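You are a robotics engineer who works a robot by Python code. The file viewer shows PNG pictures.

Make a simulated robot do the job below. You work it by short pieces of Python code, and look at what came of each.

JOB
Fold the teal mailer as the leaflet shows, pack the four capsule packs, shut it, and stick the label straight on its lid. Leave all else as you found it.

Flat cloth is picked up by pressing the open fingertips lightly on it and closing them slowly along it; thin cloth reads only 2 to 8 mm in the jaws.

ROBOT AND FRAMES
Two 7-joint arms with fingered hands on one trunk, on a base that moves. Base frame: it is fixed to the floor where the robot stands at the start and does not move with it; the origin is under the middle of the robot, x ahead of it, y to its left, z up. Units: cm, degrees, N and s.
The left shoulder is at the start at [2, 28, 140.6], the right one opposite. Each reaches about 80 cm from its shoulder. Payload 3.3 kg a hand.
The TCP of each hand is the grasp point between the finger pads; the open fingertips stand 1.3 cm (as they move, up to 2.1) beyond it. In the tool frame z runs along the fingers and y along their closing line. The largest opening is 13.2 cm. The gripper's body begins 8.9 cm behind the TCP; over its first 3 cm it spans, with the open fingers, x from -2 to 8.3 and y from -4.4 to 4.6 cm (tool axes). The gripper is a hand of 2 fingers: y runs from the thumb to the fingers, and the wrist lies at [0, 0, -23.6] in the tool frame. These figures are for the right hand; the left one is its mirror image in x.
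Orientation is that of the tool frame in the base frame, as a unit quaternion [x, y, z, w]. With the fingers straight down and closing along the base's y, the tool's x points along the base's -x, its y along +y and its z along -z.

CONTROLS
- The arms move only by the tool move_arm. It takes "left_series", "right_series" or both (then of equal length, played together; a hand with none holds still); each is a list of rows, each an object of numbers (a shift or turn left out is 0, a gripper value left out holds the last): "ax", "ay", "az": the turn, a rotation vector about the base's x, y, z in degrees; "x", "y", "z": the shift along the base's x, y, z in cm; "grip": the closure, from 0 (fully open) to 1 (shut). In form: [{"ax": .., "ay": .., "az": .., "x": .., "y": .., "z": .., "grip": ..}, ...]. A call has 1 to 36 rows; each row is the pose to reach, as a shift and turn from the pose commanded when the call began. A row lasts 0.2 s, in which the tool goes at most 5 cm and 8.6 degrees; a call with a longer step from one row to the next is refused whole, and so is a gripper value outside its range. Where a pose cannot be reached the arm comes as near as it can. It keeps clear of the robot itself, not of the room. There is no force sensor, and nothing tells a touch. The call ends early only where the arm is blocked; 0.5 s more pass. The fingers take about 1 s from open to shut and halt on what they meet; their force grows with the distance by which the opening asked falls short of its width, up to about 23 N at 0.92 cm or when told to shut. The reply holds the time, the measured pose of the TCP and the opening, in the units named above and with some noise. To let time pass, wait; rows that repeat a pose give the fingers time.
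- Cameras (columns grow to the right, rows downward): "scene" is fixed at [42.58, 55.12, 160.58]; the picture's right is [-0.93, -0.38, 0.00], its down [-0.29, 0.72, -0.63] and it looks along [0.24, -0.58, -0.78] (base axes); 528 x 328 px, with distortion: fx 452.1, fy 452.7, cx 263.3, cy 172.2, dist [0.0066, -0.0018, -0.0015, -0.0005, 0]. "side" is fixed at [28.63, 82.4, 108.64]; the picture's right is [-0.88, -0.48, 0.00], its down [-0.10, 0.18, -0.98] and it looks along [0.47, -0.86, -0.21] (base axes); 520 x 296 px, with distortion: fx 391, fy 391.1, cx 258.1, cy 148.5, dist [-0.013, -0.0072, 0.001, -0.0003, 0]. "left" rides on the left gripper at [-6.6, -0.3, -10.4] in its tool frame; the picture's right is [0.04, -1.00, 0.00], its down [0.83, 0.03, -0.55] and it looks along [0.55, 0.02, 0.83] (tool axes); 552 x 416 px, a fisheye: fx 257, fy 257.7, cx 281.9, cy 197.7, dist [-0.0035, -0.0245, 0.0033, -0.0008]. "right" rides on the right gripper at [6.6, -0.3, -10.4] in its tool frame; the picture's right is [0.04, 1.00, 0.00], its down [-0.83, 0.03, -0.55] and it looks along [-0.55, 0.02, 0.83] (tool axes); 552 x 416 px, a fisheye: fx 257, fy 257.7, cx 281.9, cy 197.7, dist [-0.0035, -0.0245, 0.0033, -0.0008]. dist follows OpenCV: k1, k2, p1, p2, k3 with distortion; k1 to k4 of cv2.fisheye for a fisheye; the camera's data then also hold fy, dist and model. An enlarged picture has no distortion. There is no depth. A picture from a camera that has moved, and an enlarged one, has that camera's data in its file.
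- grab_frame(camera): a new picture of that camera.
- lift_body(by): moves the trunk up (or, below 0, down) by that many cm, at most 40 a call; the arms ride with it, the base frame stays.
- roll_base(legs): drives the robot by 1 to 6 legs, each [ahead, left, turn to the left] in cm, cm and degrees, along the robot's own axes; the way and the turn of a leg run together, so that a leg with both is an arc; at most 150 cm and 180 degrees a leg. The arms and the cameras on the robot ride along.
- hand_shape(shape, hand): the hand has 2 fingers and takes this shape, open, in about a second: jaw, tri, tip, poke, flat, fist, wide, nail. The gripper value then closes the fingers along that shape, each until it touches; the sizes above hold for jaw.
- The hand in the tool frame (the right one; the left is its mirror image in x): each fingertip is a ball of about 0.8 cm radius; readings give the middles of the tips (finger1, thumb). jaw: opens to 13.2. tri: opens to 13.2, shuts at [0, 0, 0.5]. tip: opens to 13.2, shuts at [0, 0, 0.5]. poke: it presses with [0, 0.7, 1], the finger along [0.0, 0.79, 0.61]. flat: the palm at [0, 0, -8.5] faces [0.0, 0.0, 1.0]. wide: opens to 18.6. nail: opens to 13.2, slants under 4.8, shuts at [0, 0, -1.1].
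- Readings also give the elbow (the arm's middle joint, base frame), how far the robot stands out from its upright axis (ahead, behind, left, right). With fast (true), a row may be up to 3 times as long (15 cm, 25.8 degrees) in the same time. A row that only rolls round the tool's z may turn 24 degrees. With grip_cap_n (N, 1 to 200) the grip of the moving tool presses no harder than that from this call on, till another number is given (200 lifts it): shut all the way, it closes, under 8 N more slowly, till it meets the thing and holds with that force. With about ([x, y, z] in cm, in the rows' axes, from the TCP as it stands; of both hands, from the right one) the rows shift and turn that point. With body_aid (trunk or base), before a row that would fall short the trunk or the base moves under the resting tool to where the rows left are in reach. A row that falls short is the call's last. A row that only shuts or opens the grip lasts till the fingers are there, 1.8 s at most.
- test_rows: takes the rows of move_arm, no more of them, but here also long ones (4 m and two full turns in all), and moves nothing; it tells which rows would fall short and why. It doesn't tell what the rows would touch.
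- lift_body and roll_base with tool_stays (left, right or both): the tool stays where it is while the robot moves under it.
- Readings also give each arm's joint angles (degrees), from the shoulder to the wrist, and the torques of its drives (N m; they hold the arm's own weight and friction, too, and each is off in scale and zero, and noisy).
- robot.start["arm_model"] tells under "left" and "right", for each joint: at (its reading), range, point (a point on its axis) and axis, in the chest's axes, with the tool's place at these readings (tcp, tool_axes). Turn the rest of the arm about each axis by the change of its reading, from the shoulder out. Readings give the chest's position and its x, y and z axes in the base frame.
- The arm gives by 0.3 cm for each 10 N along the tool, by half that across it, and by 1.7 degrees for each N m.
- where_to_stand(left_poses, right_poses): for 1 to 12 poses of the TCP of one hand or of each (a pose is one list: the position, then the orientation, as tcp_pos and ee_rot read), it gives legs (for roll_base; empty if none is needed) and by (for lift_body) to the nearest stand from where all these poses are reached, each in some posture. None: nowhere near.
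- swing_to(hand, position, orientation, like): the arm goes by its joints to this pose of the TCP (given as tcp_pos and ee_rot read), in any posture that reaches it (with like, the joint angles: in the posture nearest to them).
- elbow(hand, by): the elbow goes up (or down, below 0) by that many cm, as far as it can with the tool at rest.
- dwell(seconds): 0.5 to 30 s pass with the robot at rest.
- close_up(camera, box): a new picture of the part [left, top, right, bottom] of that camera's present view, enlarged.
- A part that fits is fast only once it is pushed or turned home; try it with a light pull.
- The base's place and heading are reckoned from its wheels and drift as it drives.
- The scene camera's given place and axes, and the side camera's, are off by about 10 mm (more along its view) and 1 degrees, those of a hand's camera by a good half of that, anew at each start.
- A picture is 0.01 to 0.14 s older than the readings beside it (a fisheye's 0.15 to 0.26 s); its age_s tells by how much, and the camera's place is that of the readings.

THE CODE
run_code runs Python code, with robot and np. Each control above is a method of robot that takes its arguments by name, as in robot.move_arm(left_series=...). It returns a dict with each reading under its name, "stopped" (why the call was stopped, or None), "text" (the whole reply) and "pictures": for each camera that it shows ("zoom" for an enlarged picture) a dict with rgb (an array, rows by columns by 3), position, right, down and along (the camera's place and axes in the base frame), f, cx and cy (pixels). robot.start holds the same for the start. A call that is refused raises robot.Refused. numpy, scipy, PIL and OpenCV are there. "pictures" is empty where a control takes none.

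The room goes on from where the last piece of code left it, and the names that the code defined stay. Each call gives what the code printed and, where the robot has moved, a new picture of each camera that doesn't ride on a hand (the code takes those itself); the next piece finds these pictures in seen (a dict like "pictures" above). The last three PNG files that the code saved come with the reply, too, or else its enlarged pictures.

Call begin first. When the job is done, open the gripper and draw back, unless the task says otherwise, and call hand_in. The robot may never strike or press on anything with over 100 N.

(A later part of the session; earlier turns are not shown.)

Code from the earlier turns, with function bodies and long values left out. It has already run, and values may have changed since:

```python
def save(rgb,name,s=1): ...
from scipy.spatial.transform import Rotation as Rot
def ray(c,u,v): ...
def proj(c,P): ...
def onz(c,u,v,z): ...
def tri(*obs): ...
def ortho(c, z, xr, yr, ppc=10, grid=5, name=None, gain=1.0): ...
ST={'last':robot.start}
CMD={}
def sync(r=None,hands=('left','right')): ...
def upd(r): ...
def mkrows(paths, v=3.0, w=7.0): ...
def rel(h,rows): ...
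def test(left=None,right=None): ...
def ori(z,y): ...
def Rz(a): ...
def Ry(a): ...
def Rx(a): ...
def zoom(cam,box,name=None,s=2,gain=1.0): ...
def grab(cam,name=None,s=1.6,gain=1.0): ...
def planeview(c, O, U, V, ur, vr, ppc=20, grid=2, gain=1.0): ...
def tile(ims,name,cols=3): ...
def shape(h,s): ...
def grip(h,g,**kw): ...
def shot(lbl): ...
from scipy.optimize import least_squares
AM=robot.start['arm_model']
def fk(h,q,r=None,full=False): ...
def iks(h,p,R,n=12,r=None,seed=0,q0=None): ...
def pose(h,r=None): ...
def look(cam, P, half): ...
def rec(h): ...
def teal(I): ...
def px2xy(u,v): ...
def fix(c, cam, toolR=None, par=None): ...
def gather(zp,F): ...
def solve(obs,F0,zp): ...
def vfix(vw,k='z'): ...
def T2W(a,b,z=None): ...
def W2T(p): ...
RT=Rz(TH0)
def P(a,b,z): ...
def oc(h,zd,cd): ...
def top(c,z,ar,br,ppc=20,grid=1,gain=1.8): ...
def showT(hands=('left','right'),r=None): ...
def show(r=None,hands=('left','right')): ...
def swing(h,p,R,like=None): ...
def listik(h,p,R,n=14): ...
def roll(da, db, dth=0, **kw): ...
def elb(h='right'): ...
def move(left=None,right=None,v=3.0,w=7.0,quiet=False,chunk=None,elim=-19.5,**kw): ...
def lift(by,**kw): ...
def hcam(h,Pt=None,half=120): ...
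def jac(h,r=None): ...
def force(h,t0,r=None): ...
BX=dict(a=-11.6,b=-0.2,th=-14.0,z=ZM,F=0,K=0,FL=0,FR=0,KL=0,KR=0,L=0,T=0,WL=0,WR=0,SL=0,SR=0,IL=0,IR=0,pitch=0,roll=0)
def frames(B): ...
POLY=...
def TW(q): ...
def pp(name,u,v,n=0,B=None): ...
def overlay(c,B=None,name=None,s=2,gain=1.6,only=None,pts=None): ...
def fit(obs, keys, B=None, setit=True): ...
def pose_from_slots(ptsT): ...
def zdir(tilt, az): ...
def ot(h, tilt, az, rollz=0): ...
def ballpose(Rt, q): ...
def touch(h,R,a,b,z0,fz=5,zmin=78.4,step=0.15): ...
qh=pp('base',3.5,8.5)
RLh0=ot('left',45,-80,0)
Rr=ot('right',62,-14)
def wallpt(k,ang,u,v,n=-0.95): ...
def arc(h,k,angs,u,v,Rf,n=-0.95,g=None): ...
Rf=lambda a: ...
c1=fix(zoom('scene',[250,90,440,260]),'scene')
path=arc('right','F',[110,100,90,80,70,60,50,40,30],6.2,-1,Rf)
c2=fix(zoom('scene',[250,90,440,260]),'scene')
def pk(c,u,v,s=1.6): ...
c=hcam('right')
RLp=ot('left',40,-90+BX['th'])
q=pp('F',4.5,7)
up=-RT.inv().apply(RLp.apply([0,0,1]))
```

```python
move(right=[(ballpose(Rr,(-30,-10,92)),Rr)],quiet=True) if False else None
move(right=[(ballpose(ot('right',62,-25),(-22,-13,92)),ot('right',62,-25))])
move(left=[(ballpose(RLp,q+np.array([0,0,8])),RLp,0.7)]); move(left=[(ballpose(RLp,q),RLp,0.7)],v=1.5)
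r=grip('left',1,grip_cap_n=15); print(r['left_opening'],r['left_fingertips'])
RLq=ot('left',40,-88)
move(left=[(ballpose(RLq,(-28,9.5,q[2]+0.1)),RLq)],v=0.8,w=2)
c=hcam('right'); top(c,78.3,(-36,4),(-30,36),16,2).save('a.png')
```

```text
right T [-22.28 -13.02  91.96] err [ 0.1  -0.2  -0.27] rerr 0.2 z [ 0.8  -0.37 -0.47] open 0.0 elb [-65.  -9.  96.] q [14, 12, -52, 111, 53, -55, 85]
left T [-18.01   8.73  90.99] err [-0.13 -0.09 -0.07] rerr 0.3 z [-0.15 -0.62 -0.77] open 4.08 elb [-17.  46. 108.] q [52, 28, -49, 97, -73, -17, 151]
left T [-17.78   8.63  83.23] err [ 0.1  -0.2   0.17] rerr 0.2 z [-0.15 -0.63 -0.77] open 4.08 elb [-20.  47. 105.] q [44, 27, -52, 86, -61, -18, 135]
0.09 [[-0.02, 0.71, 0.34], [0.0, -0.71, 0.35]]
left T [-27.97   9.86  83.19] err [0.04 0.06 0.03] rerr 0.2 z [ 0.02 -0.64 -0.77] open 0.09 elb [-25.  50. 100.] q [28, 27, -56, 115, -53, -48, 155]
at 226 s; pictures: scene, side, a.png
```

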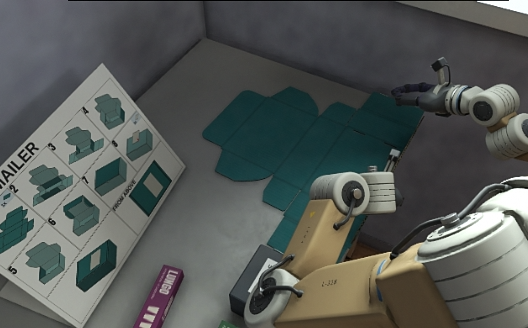

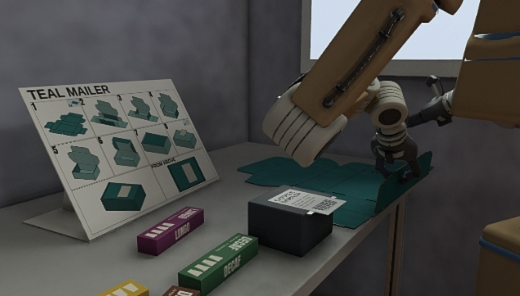

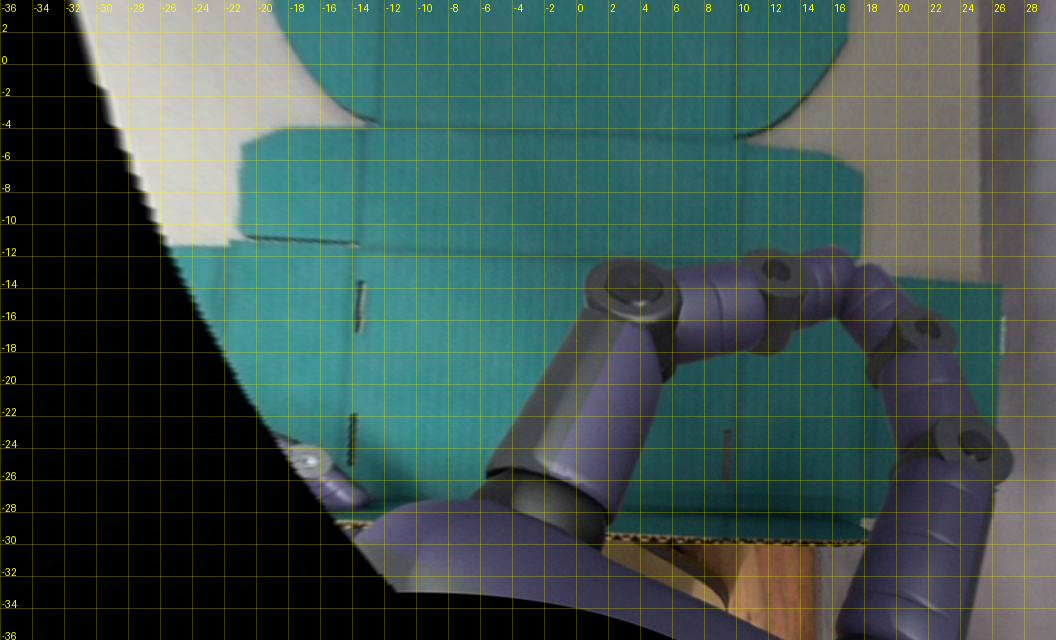

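```python
pose_from_slots([(-15.2,13.5),(-23.5,14.0),None,(-24.6,-9.4)])
def rotT(R,axis,ang): # turn a tool orientation about a table-frame axis
    return Rot.from_rotvec(RT.apply(np.array(axis,float))*np.radians(ang))*R
RLu=rotT(RLq,[0,1,0],12)
move(left=[(ballpose(RLu,(-27.0,9.5,q[2]+9)),RLu)],v=1)
overlay(fix(zoom('scene',[180,60,440,260]),'scene'),name='a.png')
zoom('side',[230,130,440,250],'b.png',2,2.0)
save(hcam('right')['rgb'],'c.png',1.5)
```

```text
box [-19.89   2.04] -2.750608006289475 res [0.14 0.03 0.16]
['left hand out of reach, approached as far as the arm can: row 6 (row 6: joint 5, 7 at its end (1 is at the shoulder); short by 1.1 cm and 1.0 degrees)']
left T [-27.33   9.74  88.  ] err [-0.4  -0.07 -4.06] rerr 5.3 z [-0.07 -0.65 -0.76] open 0.09 elb [-26.  46. 100.] q [28, 18, -36, 117, -84, -43, 173]
Traceback (most recent call last):
  File "code40", line 6, in <module>
    move(left=[(ballpose(RLu,(-27.0,9.5,q[2]+9)),RLu)],v=1)
    ~~~~^^^^^^^^^^^^^^^^^^^^^^^^^^^^^^^^^^^^^^^^^^^^^^^^^^^
  File "code24", line 27, in move
    print([l for l in r['text'].split('\n') if 'short' in l or 'stopped' in l]); show(r,hs); sync(r,hs); raise RuntimeError('stopped or short')
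                                                                                                         ^^^^^^^^^^^^^^^^^^^^^^^^^^^^^^^^^^^^^^
RuntimeError: stopped or short
at 228 s; pictures: scene, side
```

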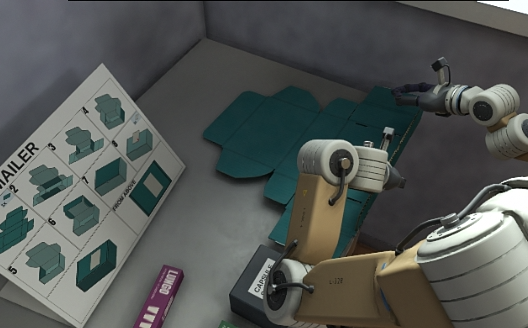

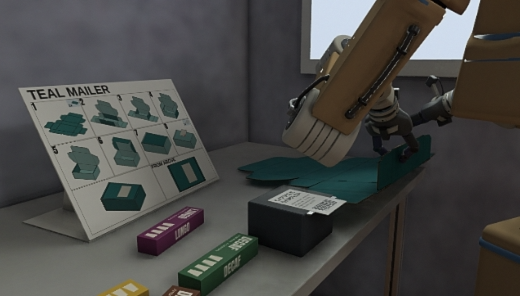

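```python
cs=fix(zoom('scene',[190,70,370,250]),'scene'); overlay(cs,name='a.png',gain=1.8)
cd=zoom('side',[230,130,440,250]); overlay(cd,name='b.png',gain=2)
print(ST['last']['text'][:0])
```

```text
at 228 s; pictures: a.png, b.png
```

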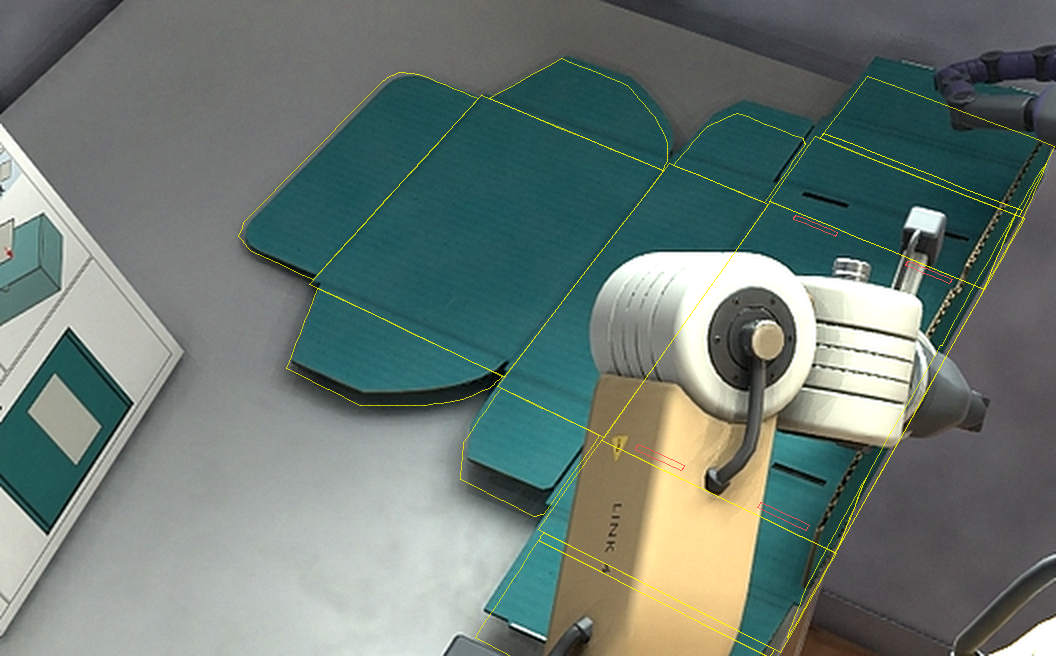

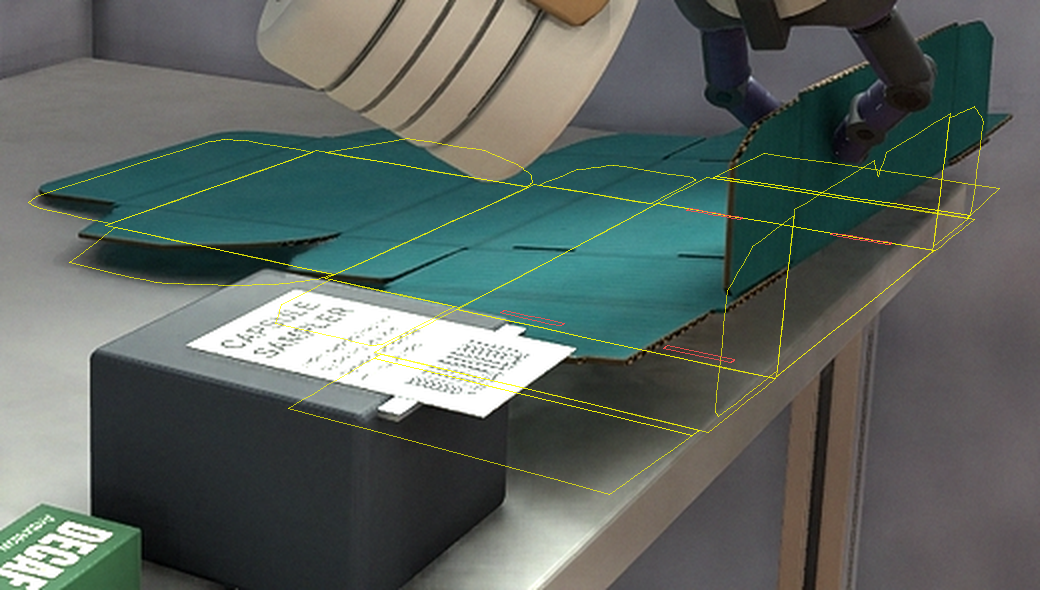

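```python
move(left=[(P(-25.0,9.7,88),None)],v=1)
Ru=ot('right',72,8)
path=[(ballpose(Ru,(-30,-10,90)),Ru,1),(ballpose(Ru,(-29,-6,80.2)),Ru,1),(ballpose(Ru,(-27,-0.5,80.0)),Ru,1),(ballpose(Ru,(-21.5,0,80.0)),Ru,1)]
t=test(right=path)
move(right=path[:3],v=2)
c=hcam('right'); save(c['rgb'],'a.png',1.5)
zoom('side',[280,130,490,250],'b.png',2,2.0)
```

```text
left T [-25.14   9.77  87.97] err [-0.14  0.07 -0.03] rerr 0.2 z [-0.07 -0.64 -0.76] open 0.09 elb [-24.  47. 101.] q [32, 22, -38, 113, -78, -38, 170]
every row is in reach
right fingertips at the last pose, as now bent (base frame): [[47.3, -18.2, 79.8], [47.2, -17.2, 79.8]]
right T [-28.78 -10.7   90.37] err [ 0.06 -0.09 -0.19] rerr 0.1 z [ 0.94  0.03 -0.34] open 0.0 elb [-77. -20. 101.] q [4, 44, -46, 120, 9, -26, 124]
Traceback (most recent call last):
  File "code42", line 6, in <module>
    move(right=path[:3],v=2)
    ~~~~^^^^^^^^^^^^^^^^^^^^
  File "code24", line 29, in move
    show(r,hs); raise RuntimeError('right elbow near the wall')
                ^^^^^^^^^^^^^^^^^^^^^^^^^^^^^^^^^^^^^^^^^^^^^^^
RuntimeError: right elbow near the wall
at 231 s; pictures: scene, side
```

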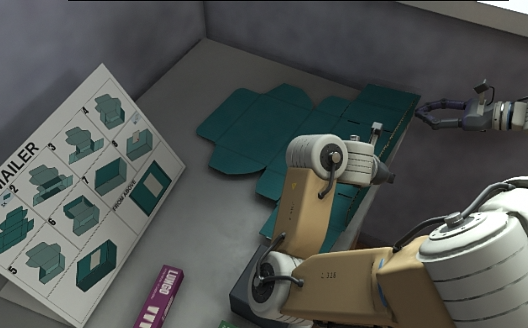

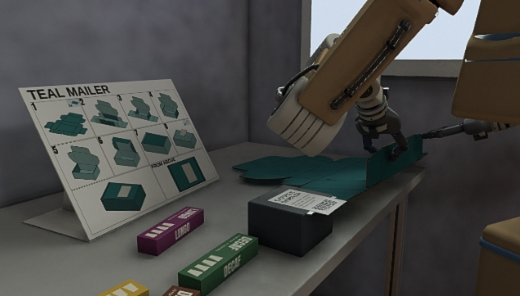

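```python
Ru=ot('right',72,0)
move(right=[(ballpose(Ru,(-29,-3,86)),Ru,1),(ballpose(Ru,(-28,0,80.2)),Ru,1)],v=2)
c=hcam('right'); save(c['rgb'],'a.png',1.5)
zoom('side',[280,130,490,250],'b.png',2,2.0)
```

```text
right T [-28.44  -0.08  80.27] err [ 0.01 -0.08 -0.08] rerr 0.4 z [ 0.95 -0.   -0.32] open 0.0 elb [-75.  -8.  95.] q [-5, 20, -54, 98, 23, -10, 102]
at 235 s; pictures: scene, side, a.png, b.png
```

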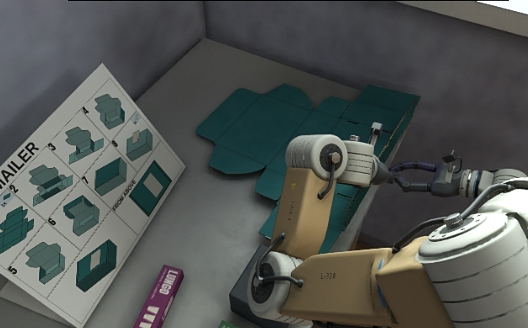

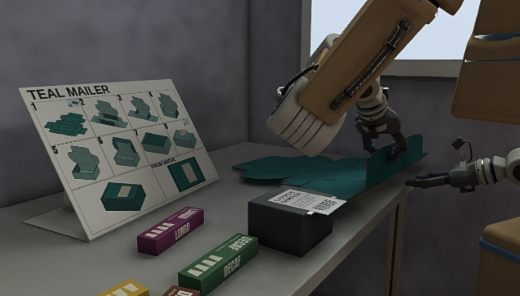

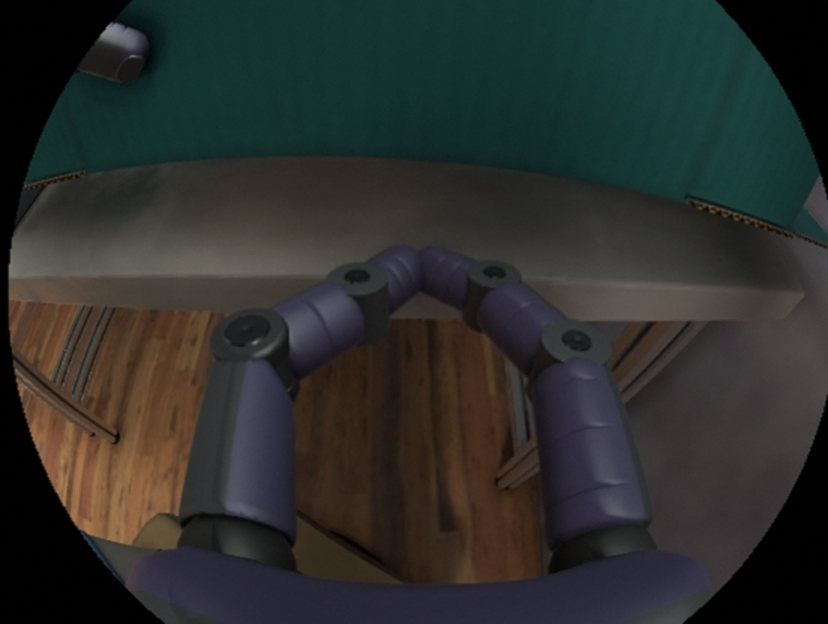

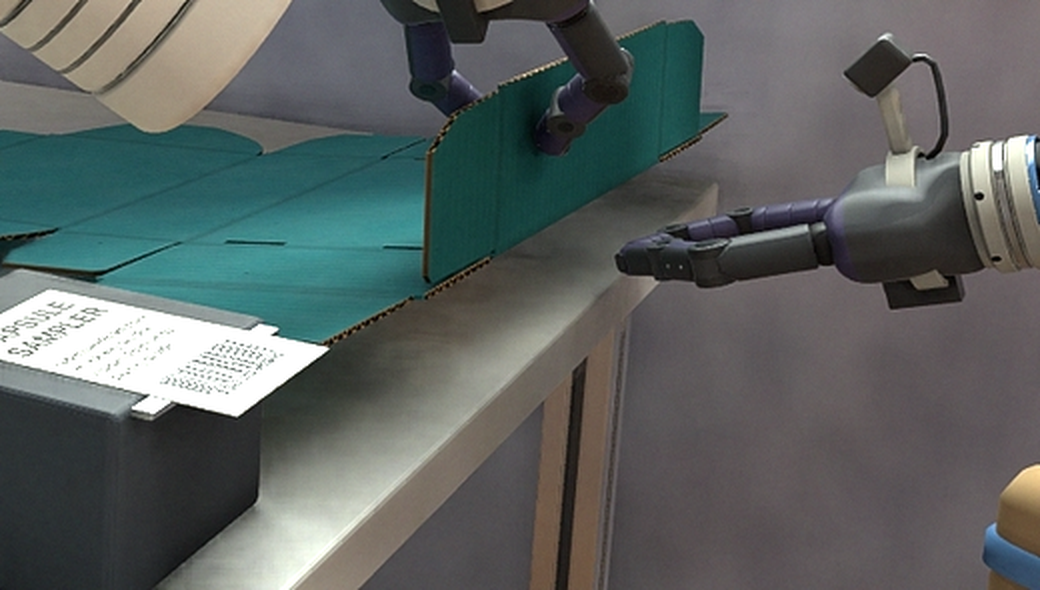

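```python
move(right=[(ballpose(Ru,(-22,0.5,80.2)),Ru,1),(ballpose(Ru,(-22,0.5,80.6)),Ru,1)],v=1.5)
grip('left',0.6)
for tl,az in ((55,-90),(50,-80),(60,-85)):
    R=ot('left',tl,az); test(left=[(P(-25,11,90),rotT(CMD['left'][1],[1,0,0],-6)),(P(-25,12,94),R),(P(-15,20,96),R)])
```

```text
right T [-22.55   0.4   80.53] err [-0.1  -0.1  -0.22] rerr 0.4 z [ 0.95 -0.   -0.32] open 0.0 elb [-70.  -7.  95.] q [3, 13, -54, 89, 21, -13, 103]
every row is in reach
left fingertips at the last pose, as now bent (base frame): [[59.1, 0.9, 95.7], [52.3, 1.7, 95.7]]
left hand would fall short: row 2, 3 (row 2: joint 5, 7 at its end (1 is at the shoulder); short by 1.2 cm and 3.0 degrees; another posture of the arm reaches the last pose; with body_aid the robot looks for a place from which the rows are in reach)
left fingertips at the last pose, as now bent (base frame): [[59.2, 1.5, 95.6], [52.3, 1.1, 95.7]]
every row is in reach
left fingertips at the last pose, as now bent (base frame): [[59.2, 1.1, 95.7], [52.3, 1.3, 95.8]]
at 238 s; pictures: scene, side
```

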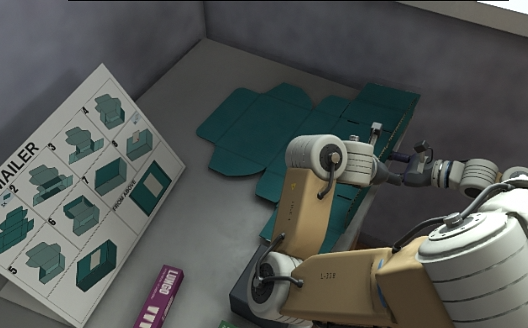

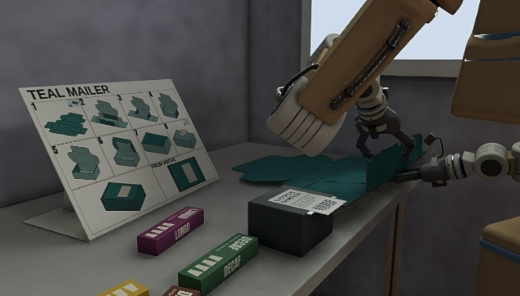

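```python
R=ot('left',58,-88)
move(left=[(P(-25,11,90),rotT(CMD['left'][1],[1,0,0],-6)),(P(-25,12,94),R),(P(-13,20,96),R)],v=2)
FG={0:([(3,-9),(6.3,-5.2),(7.3,-2),(7.4,.5)],[(-3.2,-9),(-5.8,-5.1),(-7.1,-2),(-7.45,.5)]),
 .5:([(3,-9),(6,-5),(5.4,-1.6),(4.05,.5)],[(-3.2,-9),(-5.9,-5.1),(-4.6,-2),(-4.1,.5)]),
 .75:([(3,-9),(5.1,-4.6),(3.9,-1.3),(2.4,.45)],[(-3.2,-9),(-5.1,-4.8),(-3.2,-1.8),(-2.5,.45)]),
 1:([(3,-9),(4,-4.4),(2.6,-1.2),(.65,.45)],[(-3.2,-9),(-3.9,-4.4),(-1.8,-1.7),(-.6,.42)])}
def spheres(h,g):
    ks=sorted(FG); A=np.array([FG[k] for k in ks]); J=np.array([[[np.interp(g,ks,A[:,f,j,c]) for c in range(2)] for j in range(4)] for f in range(2)])
    C=[];Rr_=[];Lb=[]
    for f,nm in enumerate(('fin','thu')):
        for j,(r0,r1) in enumerate(((1.05,1.05),(1.05,0.9),(0.9,0.8))):
            for t in np.linspace(0,1,6)[:-1]:
                y,z=J[f,j]*(1-t)+J[f,j+1]*t; C.append((0,y,z));Rr_.append(r0+(r1-r0)*t);Lb.append(nm+str(j))
        C.append((0,)+tuple(J[f,3]));Rr_.append(0.8);Lb.append(nm+'T')
    for y in (-2.5,0,2.5):
        for z in (-11.3,-13): C.append((0,y,z));Rr_.append(2.2);Lb.append('body')
    for z,r in ((-16.5,3.3),(-19.5,3.5),(-23.6,5.2)): C.append((0,0,z));Rr_.append(r);Lb.append('wrist')
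    s=1 if h=='right' else -1
    for x,z,r in ((6.9,-11.0,1.9),(4.5,-12.2,1.1),(3,-12.8,1.1),(7,-14,0.8),(-2.6,-13.5,1.4)): C.append((s*x,0,z));Rr_.append(r);Lb.append('cam' if x>0 else 'bump')
    return np.array(C),np.array(Rr_),Lb
def polydist(Q,fr,pl):
    o,U,V,N=fr; D=Q-o; uv=np.c_[D@U,D@V]; n=D@N; pl=np.array(pl,float); A=pl; Bq=np.roll(pl,-1,0); E=Bq-A
    W=uv[:,None]-A[None]; t=np.clip((W*E).sum(2)/(E*E).sum(1),0,1); d2=np.linalg.norm(W-t[...,None]*E,axis=2).min(1)
    y=uv[:,1:2]; cr=((A[:,1]>y)!=(Bq[:,1]>y))&(uv[:,:1]<A[:,0]+(y-A[:,1])*E[:,0]/np.where(E[:,1]==0,1e-9,E[:,1]))
    d2=np.where(cr.sum(1)%2==1,0,d2); return np.hypot(d2,n),n
def boxdist(Q,lo,hi): return np.linalg.norm(np.maximum(np.maximum(np.array(lo)-Q,Q-np.array(hi)),0),axis=1)
def hsT(h,p,R,g):
    C,r,L=spheres(h,g); return W2T(p)+(RT.inv()*R).apply(C),r,L
OBST={'table':((-26.3,-25.6,74.5),(42,90,78.05)),'disp':((-27,34.2,78),(-11.5,46.5,86.2)),'wall':((-200,-60,0),(60,-30,250)),'leaflet':((11,21,78),(35,66,108))}
def clear(h,p,R,g,B=None,lim=1.0,skip=()):
    Q,r,L=hsT(h,p,R,g); out={}
    for k,fr in frames(B or BX).items():
        if k in skip: continue
        d,n=polydist(Q,fr,POLY[k]); d=d-r-0.15; i=d.argmin()
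        if d[i]<lim: out[k]='%s %.1f'%(L[i],d[i])
    for k,(lo,hi) in OBST.items():
        d=boxdist(Q,lo,hi)-r; i=d.argmin()
        if d[i]<lim and k not in skip: out[k]='%s %.1f'%(L[i],d[i])
    return out
def press(h,R,g,B,k,u,v,side=-1,also=()):
    # TCP pose whose fingers just touch face 'side' of panel k, with the ball middle over (u,v)
    fr=frames(B); o,U,V,N=fr[k]
    for n in np.arange(6,-6,-0.05):
        p=ballpose(R,o+u*U+v*V+side*n*N); Q,r,L=hsT(h,p,R,g)
        if min((polydist(Q,fr[kk],POLY[kk])[0]-r-0.15).min() for kk in (k,)+tuple(also))<=0: return p
    return None
def track(h,poses,q0=None,r=None,verbose=True):
    rg=np.array(AM[h]['range']); q=np.array(q0 if q0 is not None else ST['last'][h+'_joint angles'],float); out=[]
    for p,R in poses:
        Rm=R.as_matrix(); qp=q.copy()
        def f(x):
            Pp,RR=fk(h,x,r); m=np.minimum(x-rg[:,0],rg[:,1]-x)
            return np.r_[Pp-p,20*Rot.from_matrix(RR@Rm.T).as_rotvec(),0.002*(x-qp),0.01*np.maximum(0,20-m)]
        o=least_squares(f,np.clip(q,rg[:,0]+.5,rg[:,1]-.5),bounds=(rg[:,0],rg[:,1]),max_nfev=40); q=o.x
        e=np.linalg.norm(o.fun[:6]); E=W2T(fk(h,q,r,True)[2][3]); out.append((q.copy(),e,E))
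        if verbose: print('  ',np.round(W2T(p),1),'q',np.round(q).astype(int),'e %.2f'%e,'elb',np.round(E))
    return out
BX.update(a=-17.6,b=2.1,th=-2.7)
def lidR(ang):
    az=np.interp(ang,[0,60,100,150],[-75,-82,-95,-105]); tl=np.interp(ang,[0,60,150],[70,72,68]); rl=np.interp(ang,[0,20,90,120,150],[0,10,75,90,90])
    return ot('left',tl,az,rl)
for dz in (0,-6):
  rr=dict(ST['last']); rr['chest position']=list(np.array(rr['chest position'])+[0,0,dz]); ps=[]
  for ang in (10,30,50,70,90,110,128):
    B=dict(BX,K=ang,L=ang*0.14); R=lidR(ang*1.14); p=press('left',R,1,B,'WL',3.5,8.5); ps.append((p,R))
    if dz==0: print(ang,clear('left',p,R,1,B))
  track('left',ps,r=rr)
```

```text
left T [-13.12  20.    95.98] err [-0.12 -0.   -0.02] rerr 0.1 z [ 0.03 -0.85 -0.53] open 5.28 elb [-25.  62. 106.] q [17, 49, -13, 118, -60, -6, 148]
10 {'WL': 'thu1 -0.0', 'table': 'thuT -0.4', 'leaflet': 'fin1 -0.5'}
30 {'WL': 'thu1 -0.0', 'leaflet': 'fin1 0.6'}
50 {'WL': 'thu1 -0.0'}
70 {'WL': 'thu1 -0.0'}
90 {'WL': 'thu1 -0.0'}
110 {'WL': 'thu1 -0.0'}
128 {'WL': 'thu1 -0.0'}
   [ 7.5 16.1 78.7] q [ 50  18 -79  12   0  47 140] e 1.87 elb [-20.  42. 105.]
   [ 6.5 16.2 84.5] q [ 53  29 -86  30   4  45 131] e 0.00 elb [-18.  47. 107.]
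   [ 3.1 16.3 89.9] q [ 59  45 -94  63   7  31 115] e 0.00 elb [-17.  54. 112.]
   [-2.7 16.6 93.7] q [  67   54 -101   82    5   26   93] e 0.00 elb [-17.  58. 115.]
   [-9.4 16.9 94.8] q [  71   59 -106   96    3   24   74] e 0.00 elb [-17.  60. 117.]
   [-15.4  17.2  93.5] q [  71   61 -110  105    3   20   60] e 0.00 elb [-17.  61. 117.]
   [-19.8  17.4  90.6] q [  67   59 -112  107    5   18   55] e 0.00 elb [-17.  60. 116.]
   [ 7.5 16.1 78.7] q [ 52  28 -65  28 -21  41 125] e 0.01 elb [-18.  46. 102.]
   [ 6.5 16.2 84.5] q [ 53  40 -66  53 -20  32 116] e 0.00 elb [-17.  52. 104.]
   [ 3.1 16.3 89.9] q [ 54  51 -68  74 -17  24 103] e 0.00 elb [-17.  57. 106.]
   [-2.7 16.6 93.7] q [ 58  59 -71  90 -19  22  87] e 0.00 elb [-18.  60. 109.]
   [-9.4 16.9 94.8] q [ 59  63 -74 103 -20  21  72] e 0.00 elb [-18.  62. 110.]
   [-15.4  17.2  93.5] q [ 56  66 -76 112 -18  17  61] e 0.00 elb [-19.  63. 110.]
   [-19.8  17.4  90.6] q [ 53  65 -79 116 -17  15  56] e 0.00 elb [-20.  63. 109.]
at 242 s; pictures: scene, side
```

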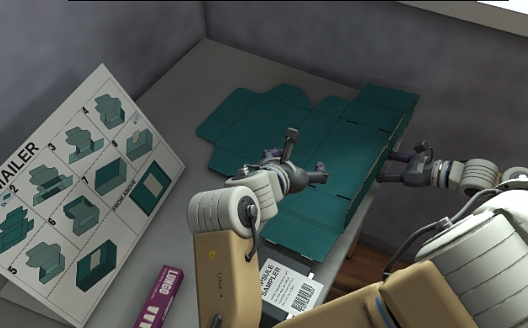

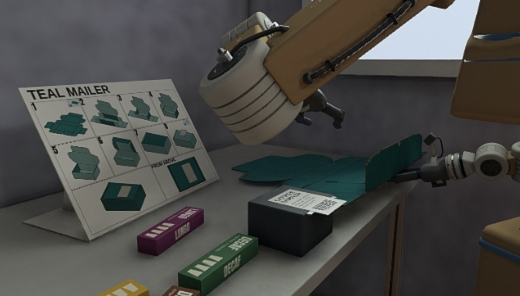

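```python
lift(-5,tool_stays='right')
move(right=[(ballpose(Ru,(-20.8,0.7,87.5)),Ru,1)],v=1)
R0=lidR(0)
move(left=[(ballpose(R0,(1,25,90)),R0,1)])
print(clear('left',ballpose(R0,(4,23,79.5)),R0,1))
move(left=[(ballpose(R0,(4,23.5,79.6)),R0,1)],v=2)
c=hcam('left'); overlay(c,name='a.png',s=1.6)
zoom('side',[200,130,450,250],'b.png',2,2.0)
```

```text
chest [-57.68  23.45 118.78] None
right T [-21.32   0.69  87.61] err [-0.07 -0.01 -0.04] rerr 0.4 z [ 0.95  0.   -0.31] open 0.0 elb [-69.  -8.  91.] q [6, 14, -52, 114, 22, -37, 96]
left T [ 0.8  25.39 90.12] err [-0.08 -0.04 -0.04] rerr 0.4 z [ 0.24 -0.91 -0.35] open 0.83 elb [-25.  63. 101.] q [16, 50, -8, 90, -47, 11, 131]
{'table': 'finT 0.7'}
left T [ 3.79 23.98 79.75] err [-0.09  0.04 -0.01] rerr 0.2 z [ 0.25 -0.91 -0.34] open 0.03 elb [-22.  56.  99.] q [28, 40, -24, 56, -44, 23, 111]
at 249 s; pictures: scene, side, a.png, b.png
```

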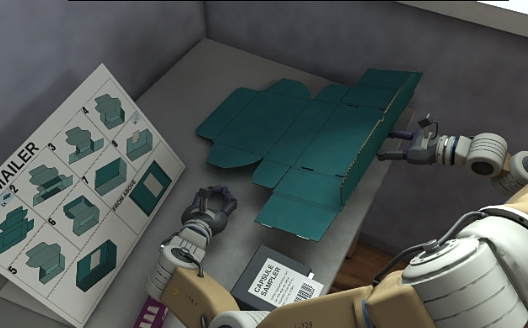

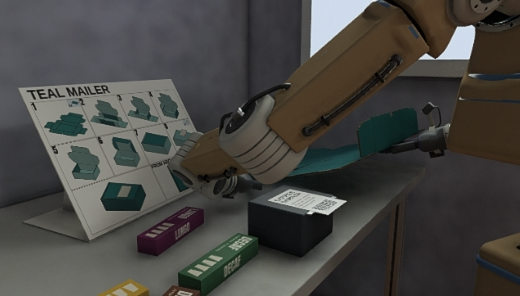

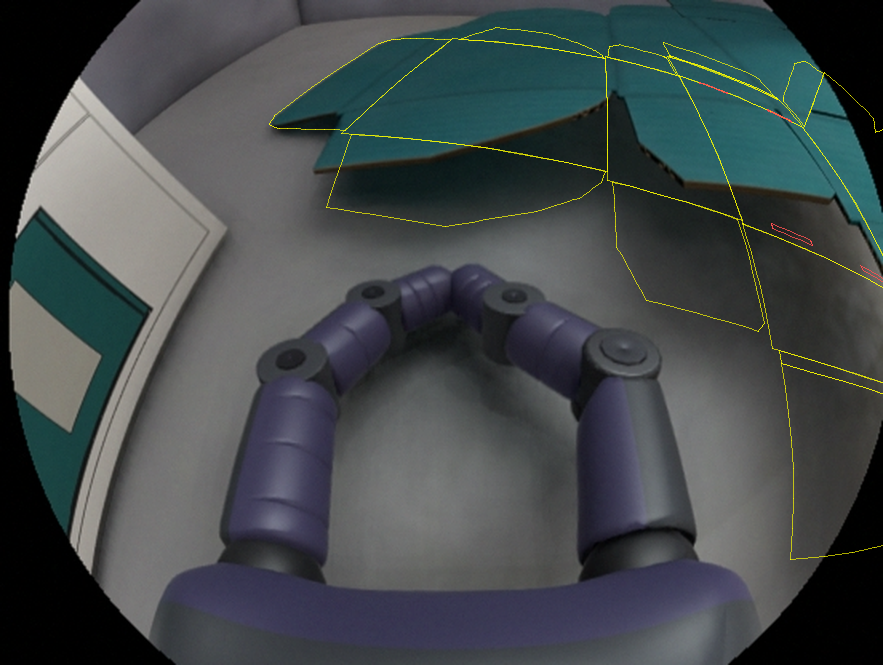

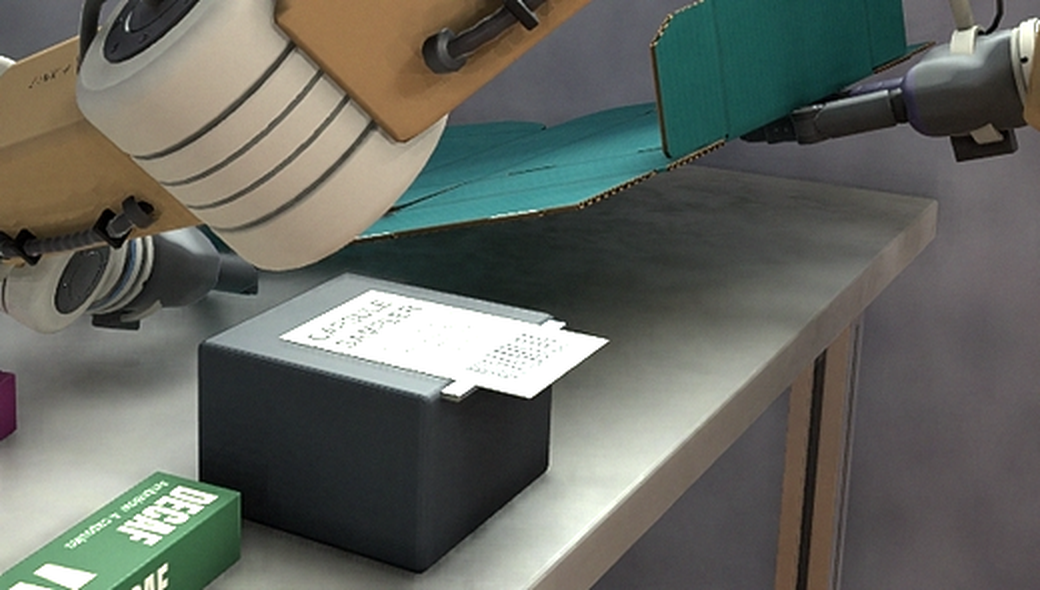

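```python
cs=fix(grab('scene'),'scene')
print(W2T(tri(pk(c,314,171),(cs,207,163))[0]),W2T(tri(pk(c,432,158),(cs,229,171))[0]))
move(left=[(ballpose(R0,(4.2,19,79.3)),R0,1),(ballpose(R0,(4.5,15.0,79.3)),R0,1)],v=1)
move(right=[(ballpose(Ru,(-22.5,0.7,81)),Ru,1),(ballpose(Ru,(-23.5,0.7,79.2)),Ru,1)],v=1)
overlay(hcam('left'),name='a.png',s=1.6)
overlay(hcam('right'),name='b.png',s=1.6)
```

```text
[10.81 19.28 80.69] [ 5.45 18.75 81.01]
left T [ 4.31 15.31 79.27] err [-0.07 -0.12 -0.19] rerr 0.3 z [ 0.25 -0.91 -0.34] open 0.03 elb [-21.  49.  99.] q [37, 29, -29, 48, -41, 18, 109]
right T [-24.12   0.79  79.43] err [-0.16  0.09  0.08] rerr 0.3 z [ 0.95 -0.   -0.31] open 0.0 elb [-72.  -8.  90.] q [1, 16, -54, 102, 22, -20, 100]
at 255 s; pictures: scene, side, a.png, b.png
```

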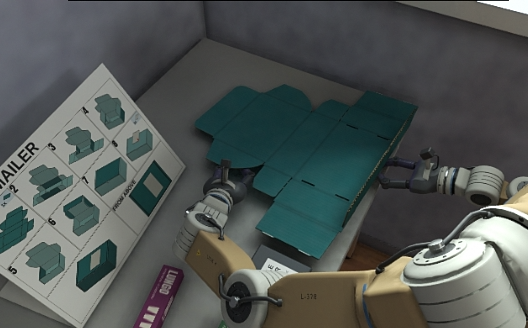

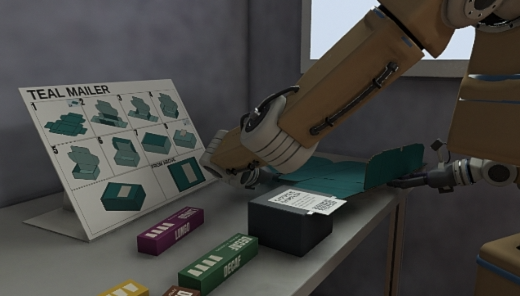

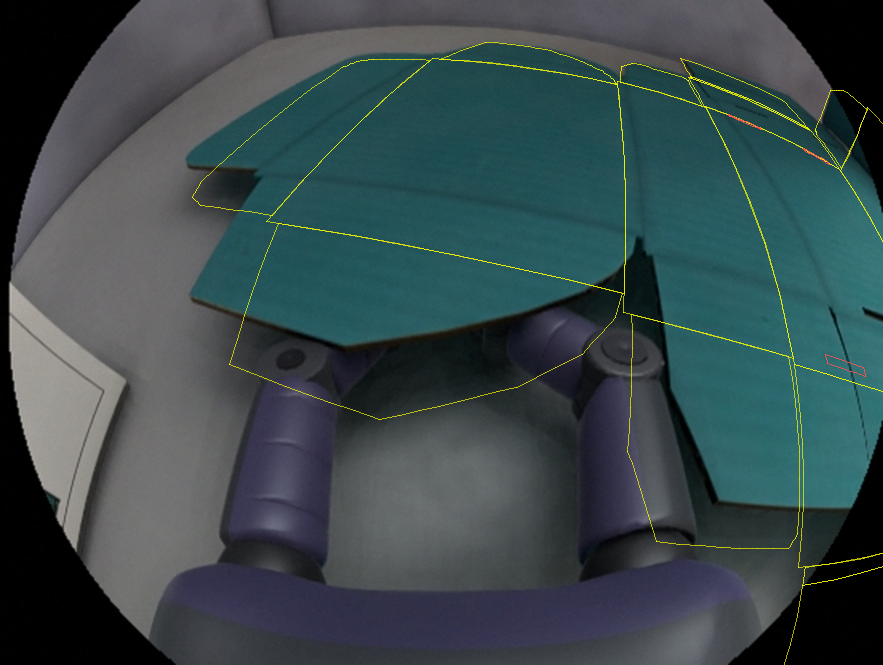

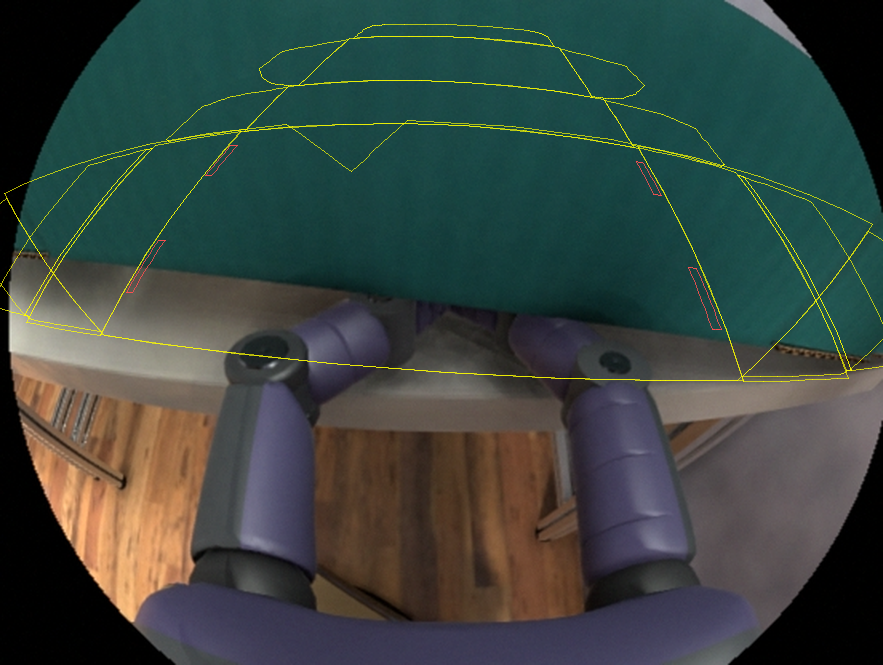

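```python
move(right=[(ballpose(Ru,(-28.4,0.7,79.2)),Ru,1)],v=5)
Rh=ot('right',42,-3)
move(right=[(ballpose(Ru,(-29,1,84)),Ru,1),(ballpose(ot('right',58,-3),(-26,2,90)),ot('right',58,-3),0.9),(ballpose(ot('right',48,-3),(-19,3,88)),ot('right',48,-3),0.6)])
c=hcam('right',P(-16,2,78),170); top(c,78.8,(-30,6),(-22,26),20,2).save('a.png')
```

```text
right T [-28.92   0.77  79.34] err [-0.07  0.07 -0.01] rerr 0.4 z [ 0.95  0.   -0.31] open 0.0 elb [-76.  -9.  91.] q [-6, 22, -56, 109, 26, -18, 98]
["right hand out of reach, approached as far as the arm can: row 5 (row 5: the arm would meet the robot's body; short by 2.3 cm and 5.0 degrees)"]
right T [-27.49   1.6   88.17] err [-1.08 -0.42 -2.08] rerr 4.6 z [ 0.89 -0.03 -0.46] open 1.31 elb [-69.  -9.  90.] q [7, 16, -66, 128, 50, -54, 77]
Traceback (most recent call last):
  File "code48", line 4, in <module>
    move(right=[(ballpose(Ru,(-29,1,84)),Ru,1),(ballpose(ot('right',58,-3),(-26,2,90)),ot('right',58,-3),0.9),(ballpose(ot('right',48,-3),(-19,3,88)),ot('right',48,-3),0.6)])
    ~~~~^^^^^^^^^^^^^^^^^^^^^^^^^^^^^^^^^^^^^^^^^^^^^^^^^^^^^^^^^^^^^^^^^^^^^^^^^^^^^^^^^^^^^^^^^^^^^^^^^^^^^^^^^^^^^^^^^^^^^^^^^^^^^^^^^^^^^^^^^^^^^^^^^^^^^^^^^^^^^^^^^^^^^^
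  File "code24", line 27, in move
    print([l for l in r['text'].split('\n') if 'short' in l or 'stopped' in l]); show(r,hs); sync(r,hs); raise RuntimeError('stopped or short')
                                                                                                         ^^^^^^^^^^^^^^^^^^^^^^^^^^^^^^^^^^^^^^
RuntimeError: stopped or short
at 257 s; pictures: scene, side
```

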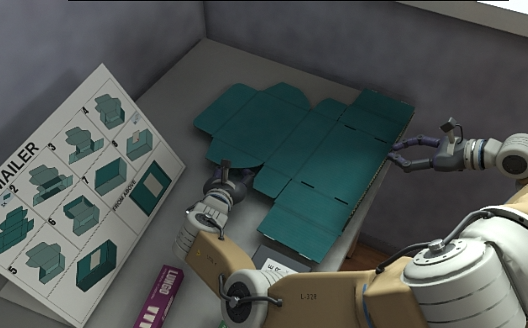

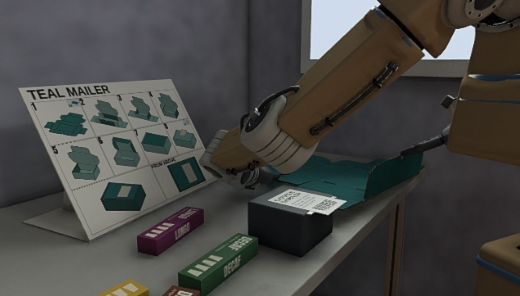

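```python
R=ot('right',58,-3)
move(right=[(ballpose(R,(-19,1,88.5)),R,0.6),(ballpose(ot('right',48,-3),(-16,2,87.5)),ot('right',48,-3),0.6)])
c=hcam('right',P(-16,2,78),170); top(c,78.9,(-30,6),(-22,26),20,2).save('a.png')
overlay(fix(zoom('scene',[180,60,440,280]),'scene'),name='b.png')
```

```text
right T [-16.42   2.01  87.91] err [-0.07 -0.01  0.09] rerr 0.3 z [ 0.74 -0.04 -0.67] open 5.29 elb [-57.  -5.  93.] q [24, -4, -50, 104, 25, -76, 92]
at 260 s; pictures: scene, side, a.png, b.png
```

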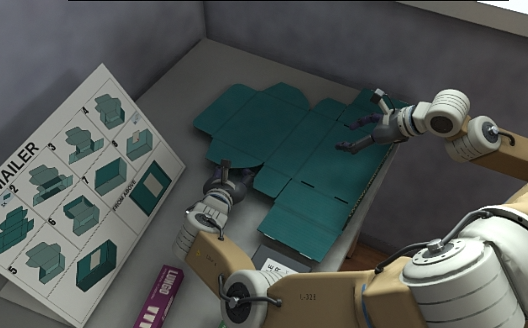

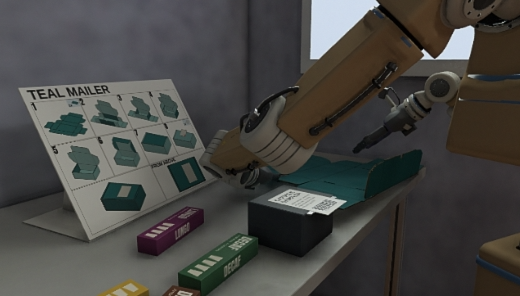

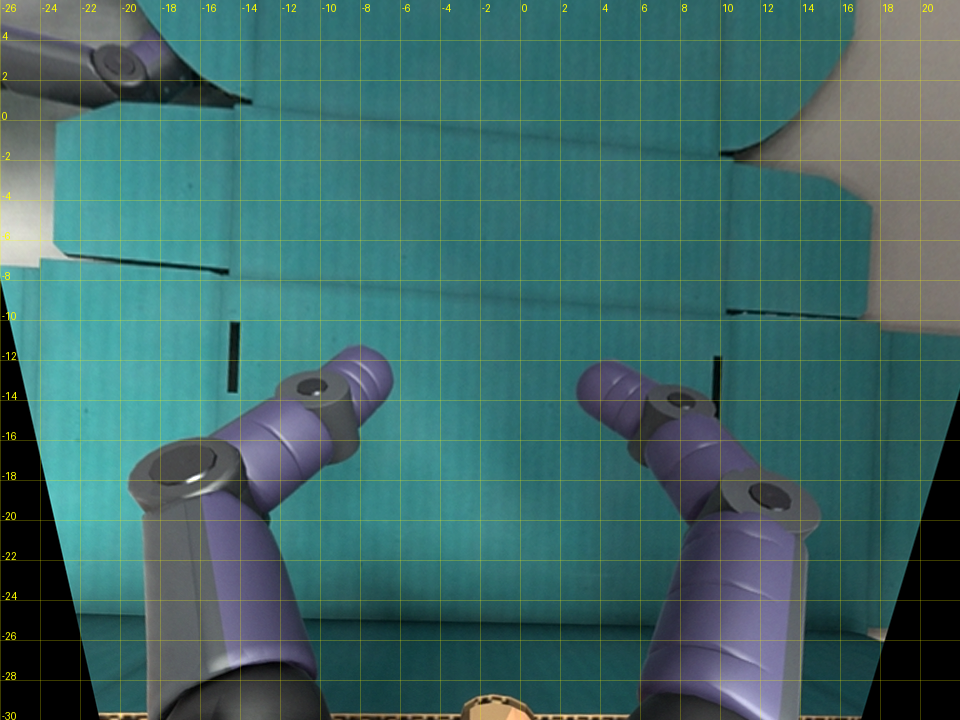

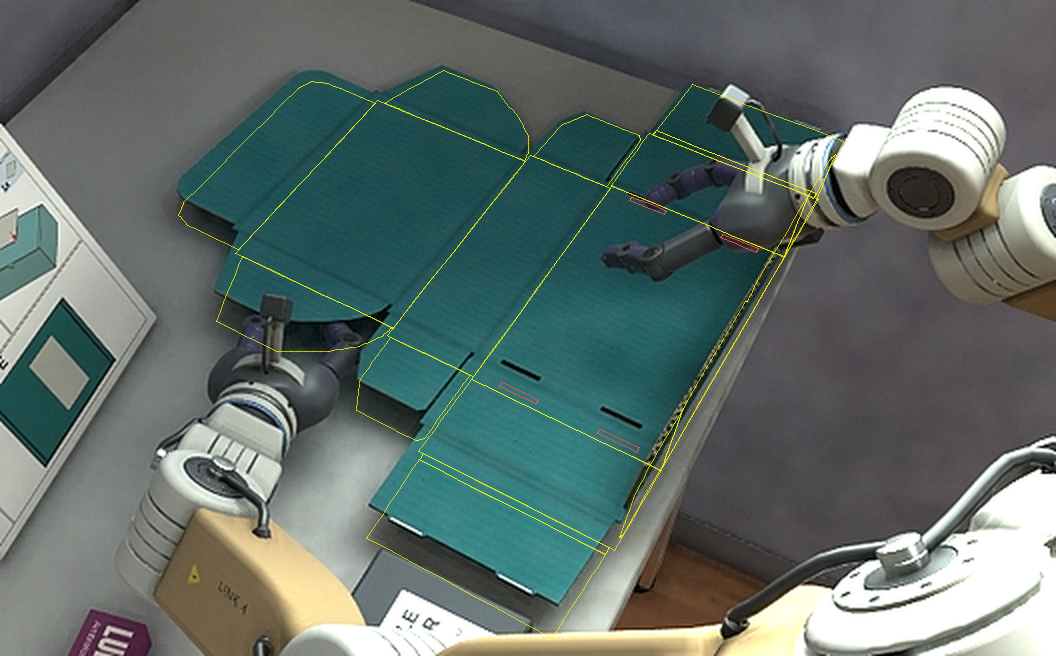

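```python
BX.update(a=-17.3,b=1.7,th=-3)
Rh=ot('right',38,-3); qr=pp('base',0.3,3)
pr=ballpose(Rh,(qr[0],qr[1],79.15))
for K in (0,90,100,110): print(K,clear('right',pr,Rh,0.6,dict(BX,K=K,L=0.14*K),lim=2.5))
move(right=[(ballpose(Rh,(qr[0],qr[1],83)),Rh,0.6),(ballpose(Rh,(qr[0],qr[1],80.2)),Rh,0.6)],v=1)
zR,tR=touch('right',Rh,qr[0],qr[1],79.7,fz=11)
c=hcam('right',P(-14,2,78),190); top(c,78.35,(-24,6),(-22,26),20,2).save('a.png')
overlay(hcam('left'),dict(BX,K=5,L=1),name='b.png',s=1.6)
```

```text
0 {'base': 'finT 0.0', 'F': 'body 0.4', 'table': 'finT 0.3'}
90 {'base': 'finT 0.0', 'F': 'body 0.4', 'table': 'finT 0.3'}
100 {'base': 'finT 0.0', 'F': 'body 0.4', 'table': 'finT 0.3'}
110 {'base': 'finT 0.0', 'F': 'body 0.4', 'L': 'cam -0.7', 'T': 'cam 2.4', 'table': 'finT 0.3'}
right T [-17.3    4.77  80.73] err [-0.16  0.07  0.15] rerr 0.4 z [ 0.62 -0.03 -0.78] open 5.3 elb [-57.  -4.  93.] q [24, -6, -51, 91, 12, -75, 106]
  79.55 meas 79.80 [ 0.26 -0.03 -0.56]
  79.40 meas 79.65 [ 0.03 -0.46 -0.35]
  79.25 meas 79.56 [ 0.98 -0.26 -1.71]
  79.10 meas 79.56 [-1.63 -0.93 -1.54]
  78.95 meas 79.43 [-2.77 -0.12 -2.84]
  78.80 meas 79.44 [-0.08 -0.17 -7.06]
  78.65 meas 79.40 [-0.85 -0.2  -7.72]
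  78.50 meas 79.41 [ -0.46   0.58 -10.63]
  78.35 meas 79.41 [ -0.23   0.15 -12.15]
at 268 s; pictures: scene, side, a.png, b.png
```

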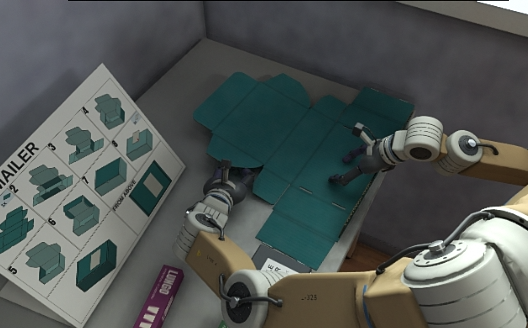

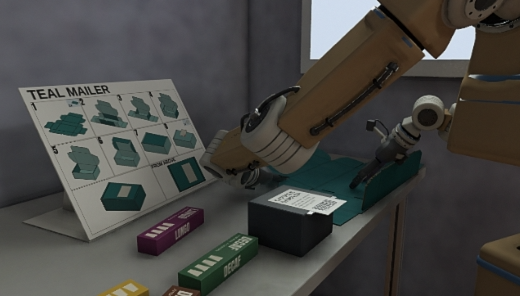

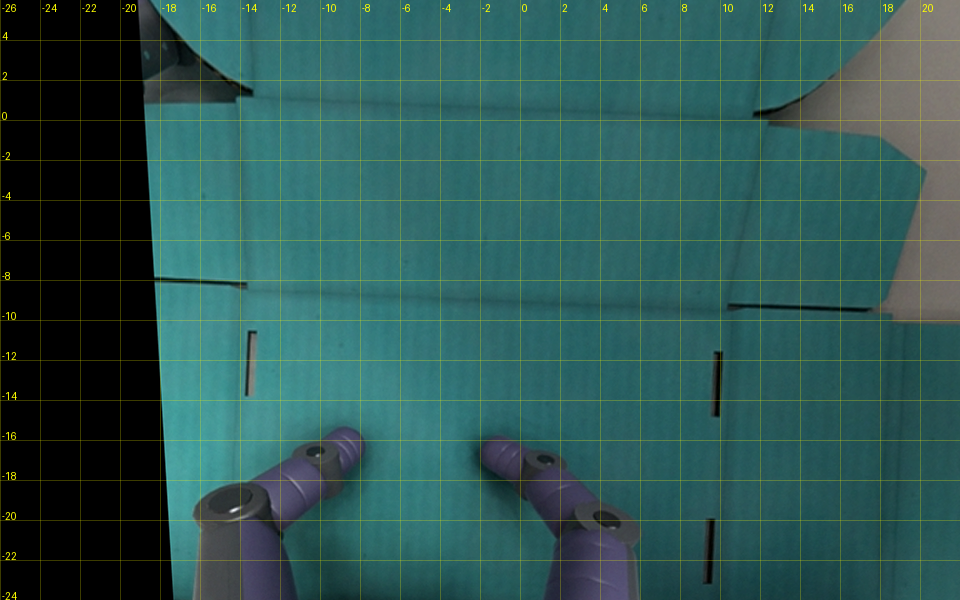

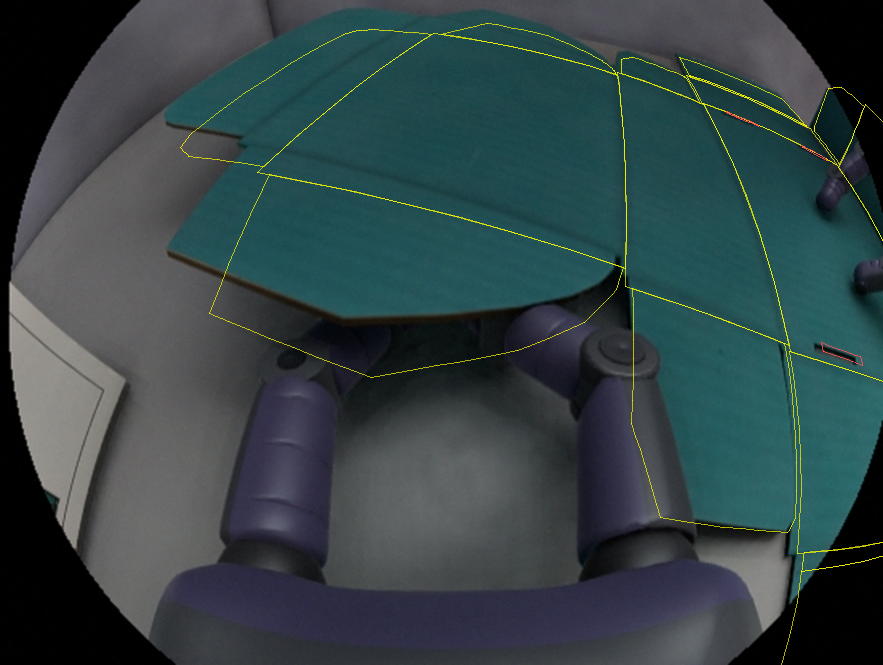

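```python
pose_from_slots([(-12.15,13.45),None,(-13.2,-9.85),(-21.5,-9.45)])
def lidpose(K,fL=0.14):
    B=dict(BX,K=K,L=K*fL); R=lidR(K*(1+fL)); return (press('left',R,1,B,'WL',2.6,7.3),R,1)
path=[lidpose(K) for K in (14,22,30,38,46,54,62)]
for p in path: print(W2T(p[0]))
move(left=path,v=1.5,w=5)
c=hcam('left'); cr=hcam('right'); B=dict(BX,K=62,L=8.7)
overlay(c,B,name='a.png',s=1.6); overlay(cr,B,name='b.png',s=1.6)
overlay(fix(zoom('scene',[180,60,440,280]),'scene'),B,name='c.png')
```

```text
box [-16.84   2.04] -2.6090670776051876 res [0.2  0.09 0.12]
[ 7.08 15.25 79.38]
[ 6.87 15.27 81.49]
[ 6.27 15.3  83.74]
[ 5.34 15.34 85.87]
[ 4.01 15.4  87.89]
[ 2.35 15.48 89.71]
[ 0.29 15.58 91.3 ]
left T [ 0.3  15.5  91.32] err [ 0.01 -0.08  0.02] rerr 0.1 z [ 0.08 -0.94 -0.32] open 0.03 elb [-20.  56. 103.] q [39, 43, -33, 77, -46, 16, 73]
at 273 s; pictures: scene, side, a.png, b.png, c.png
```

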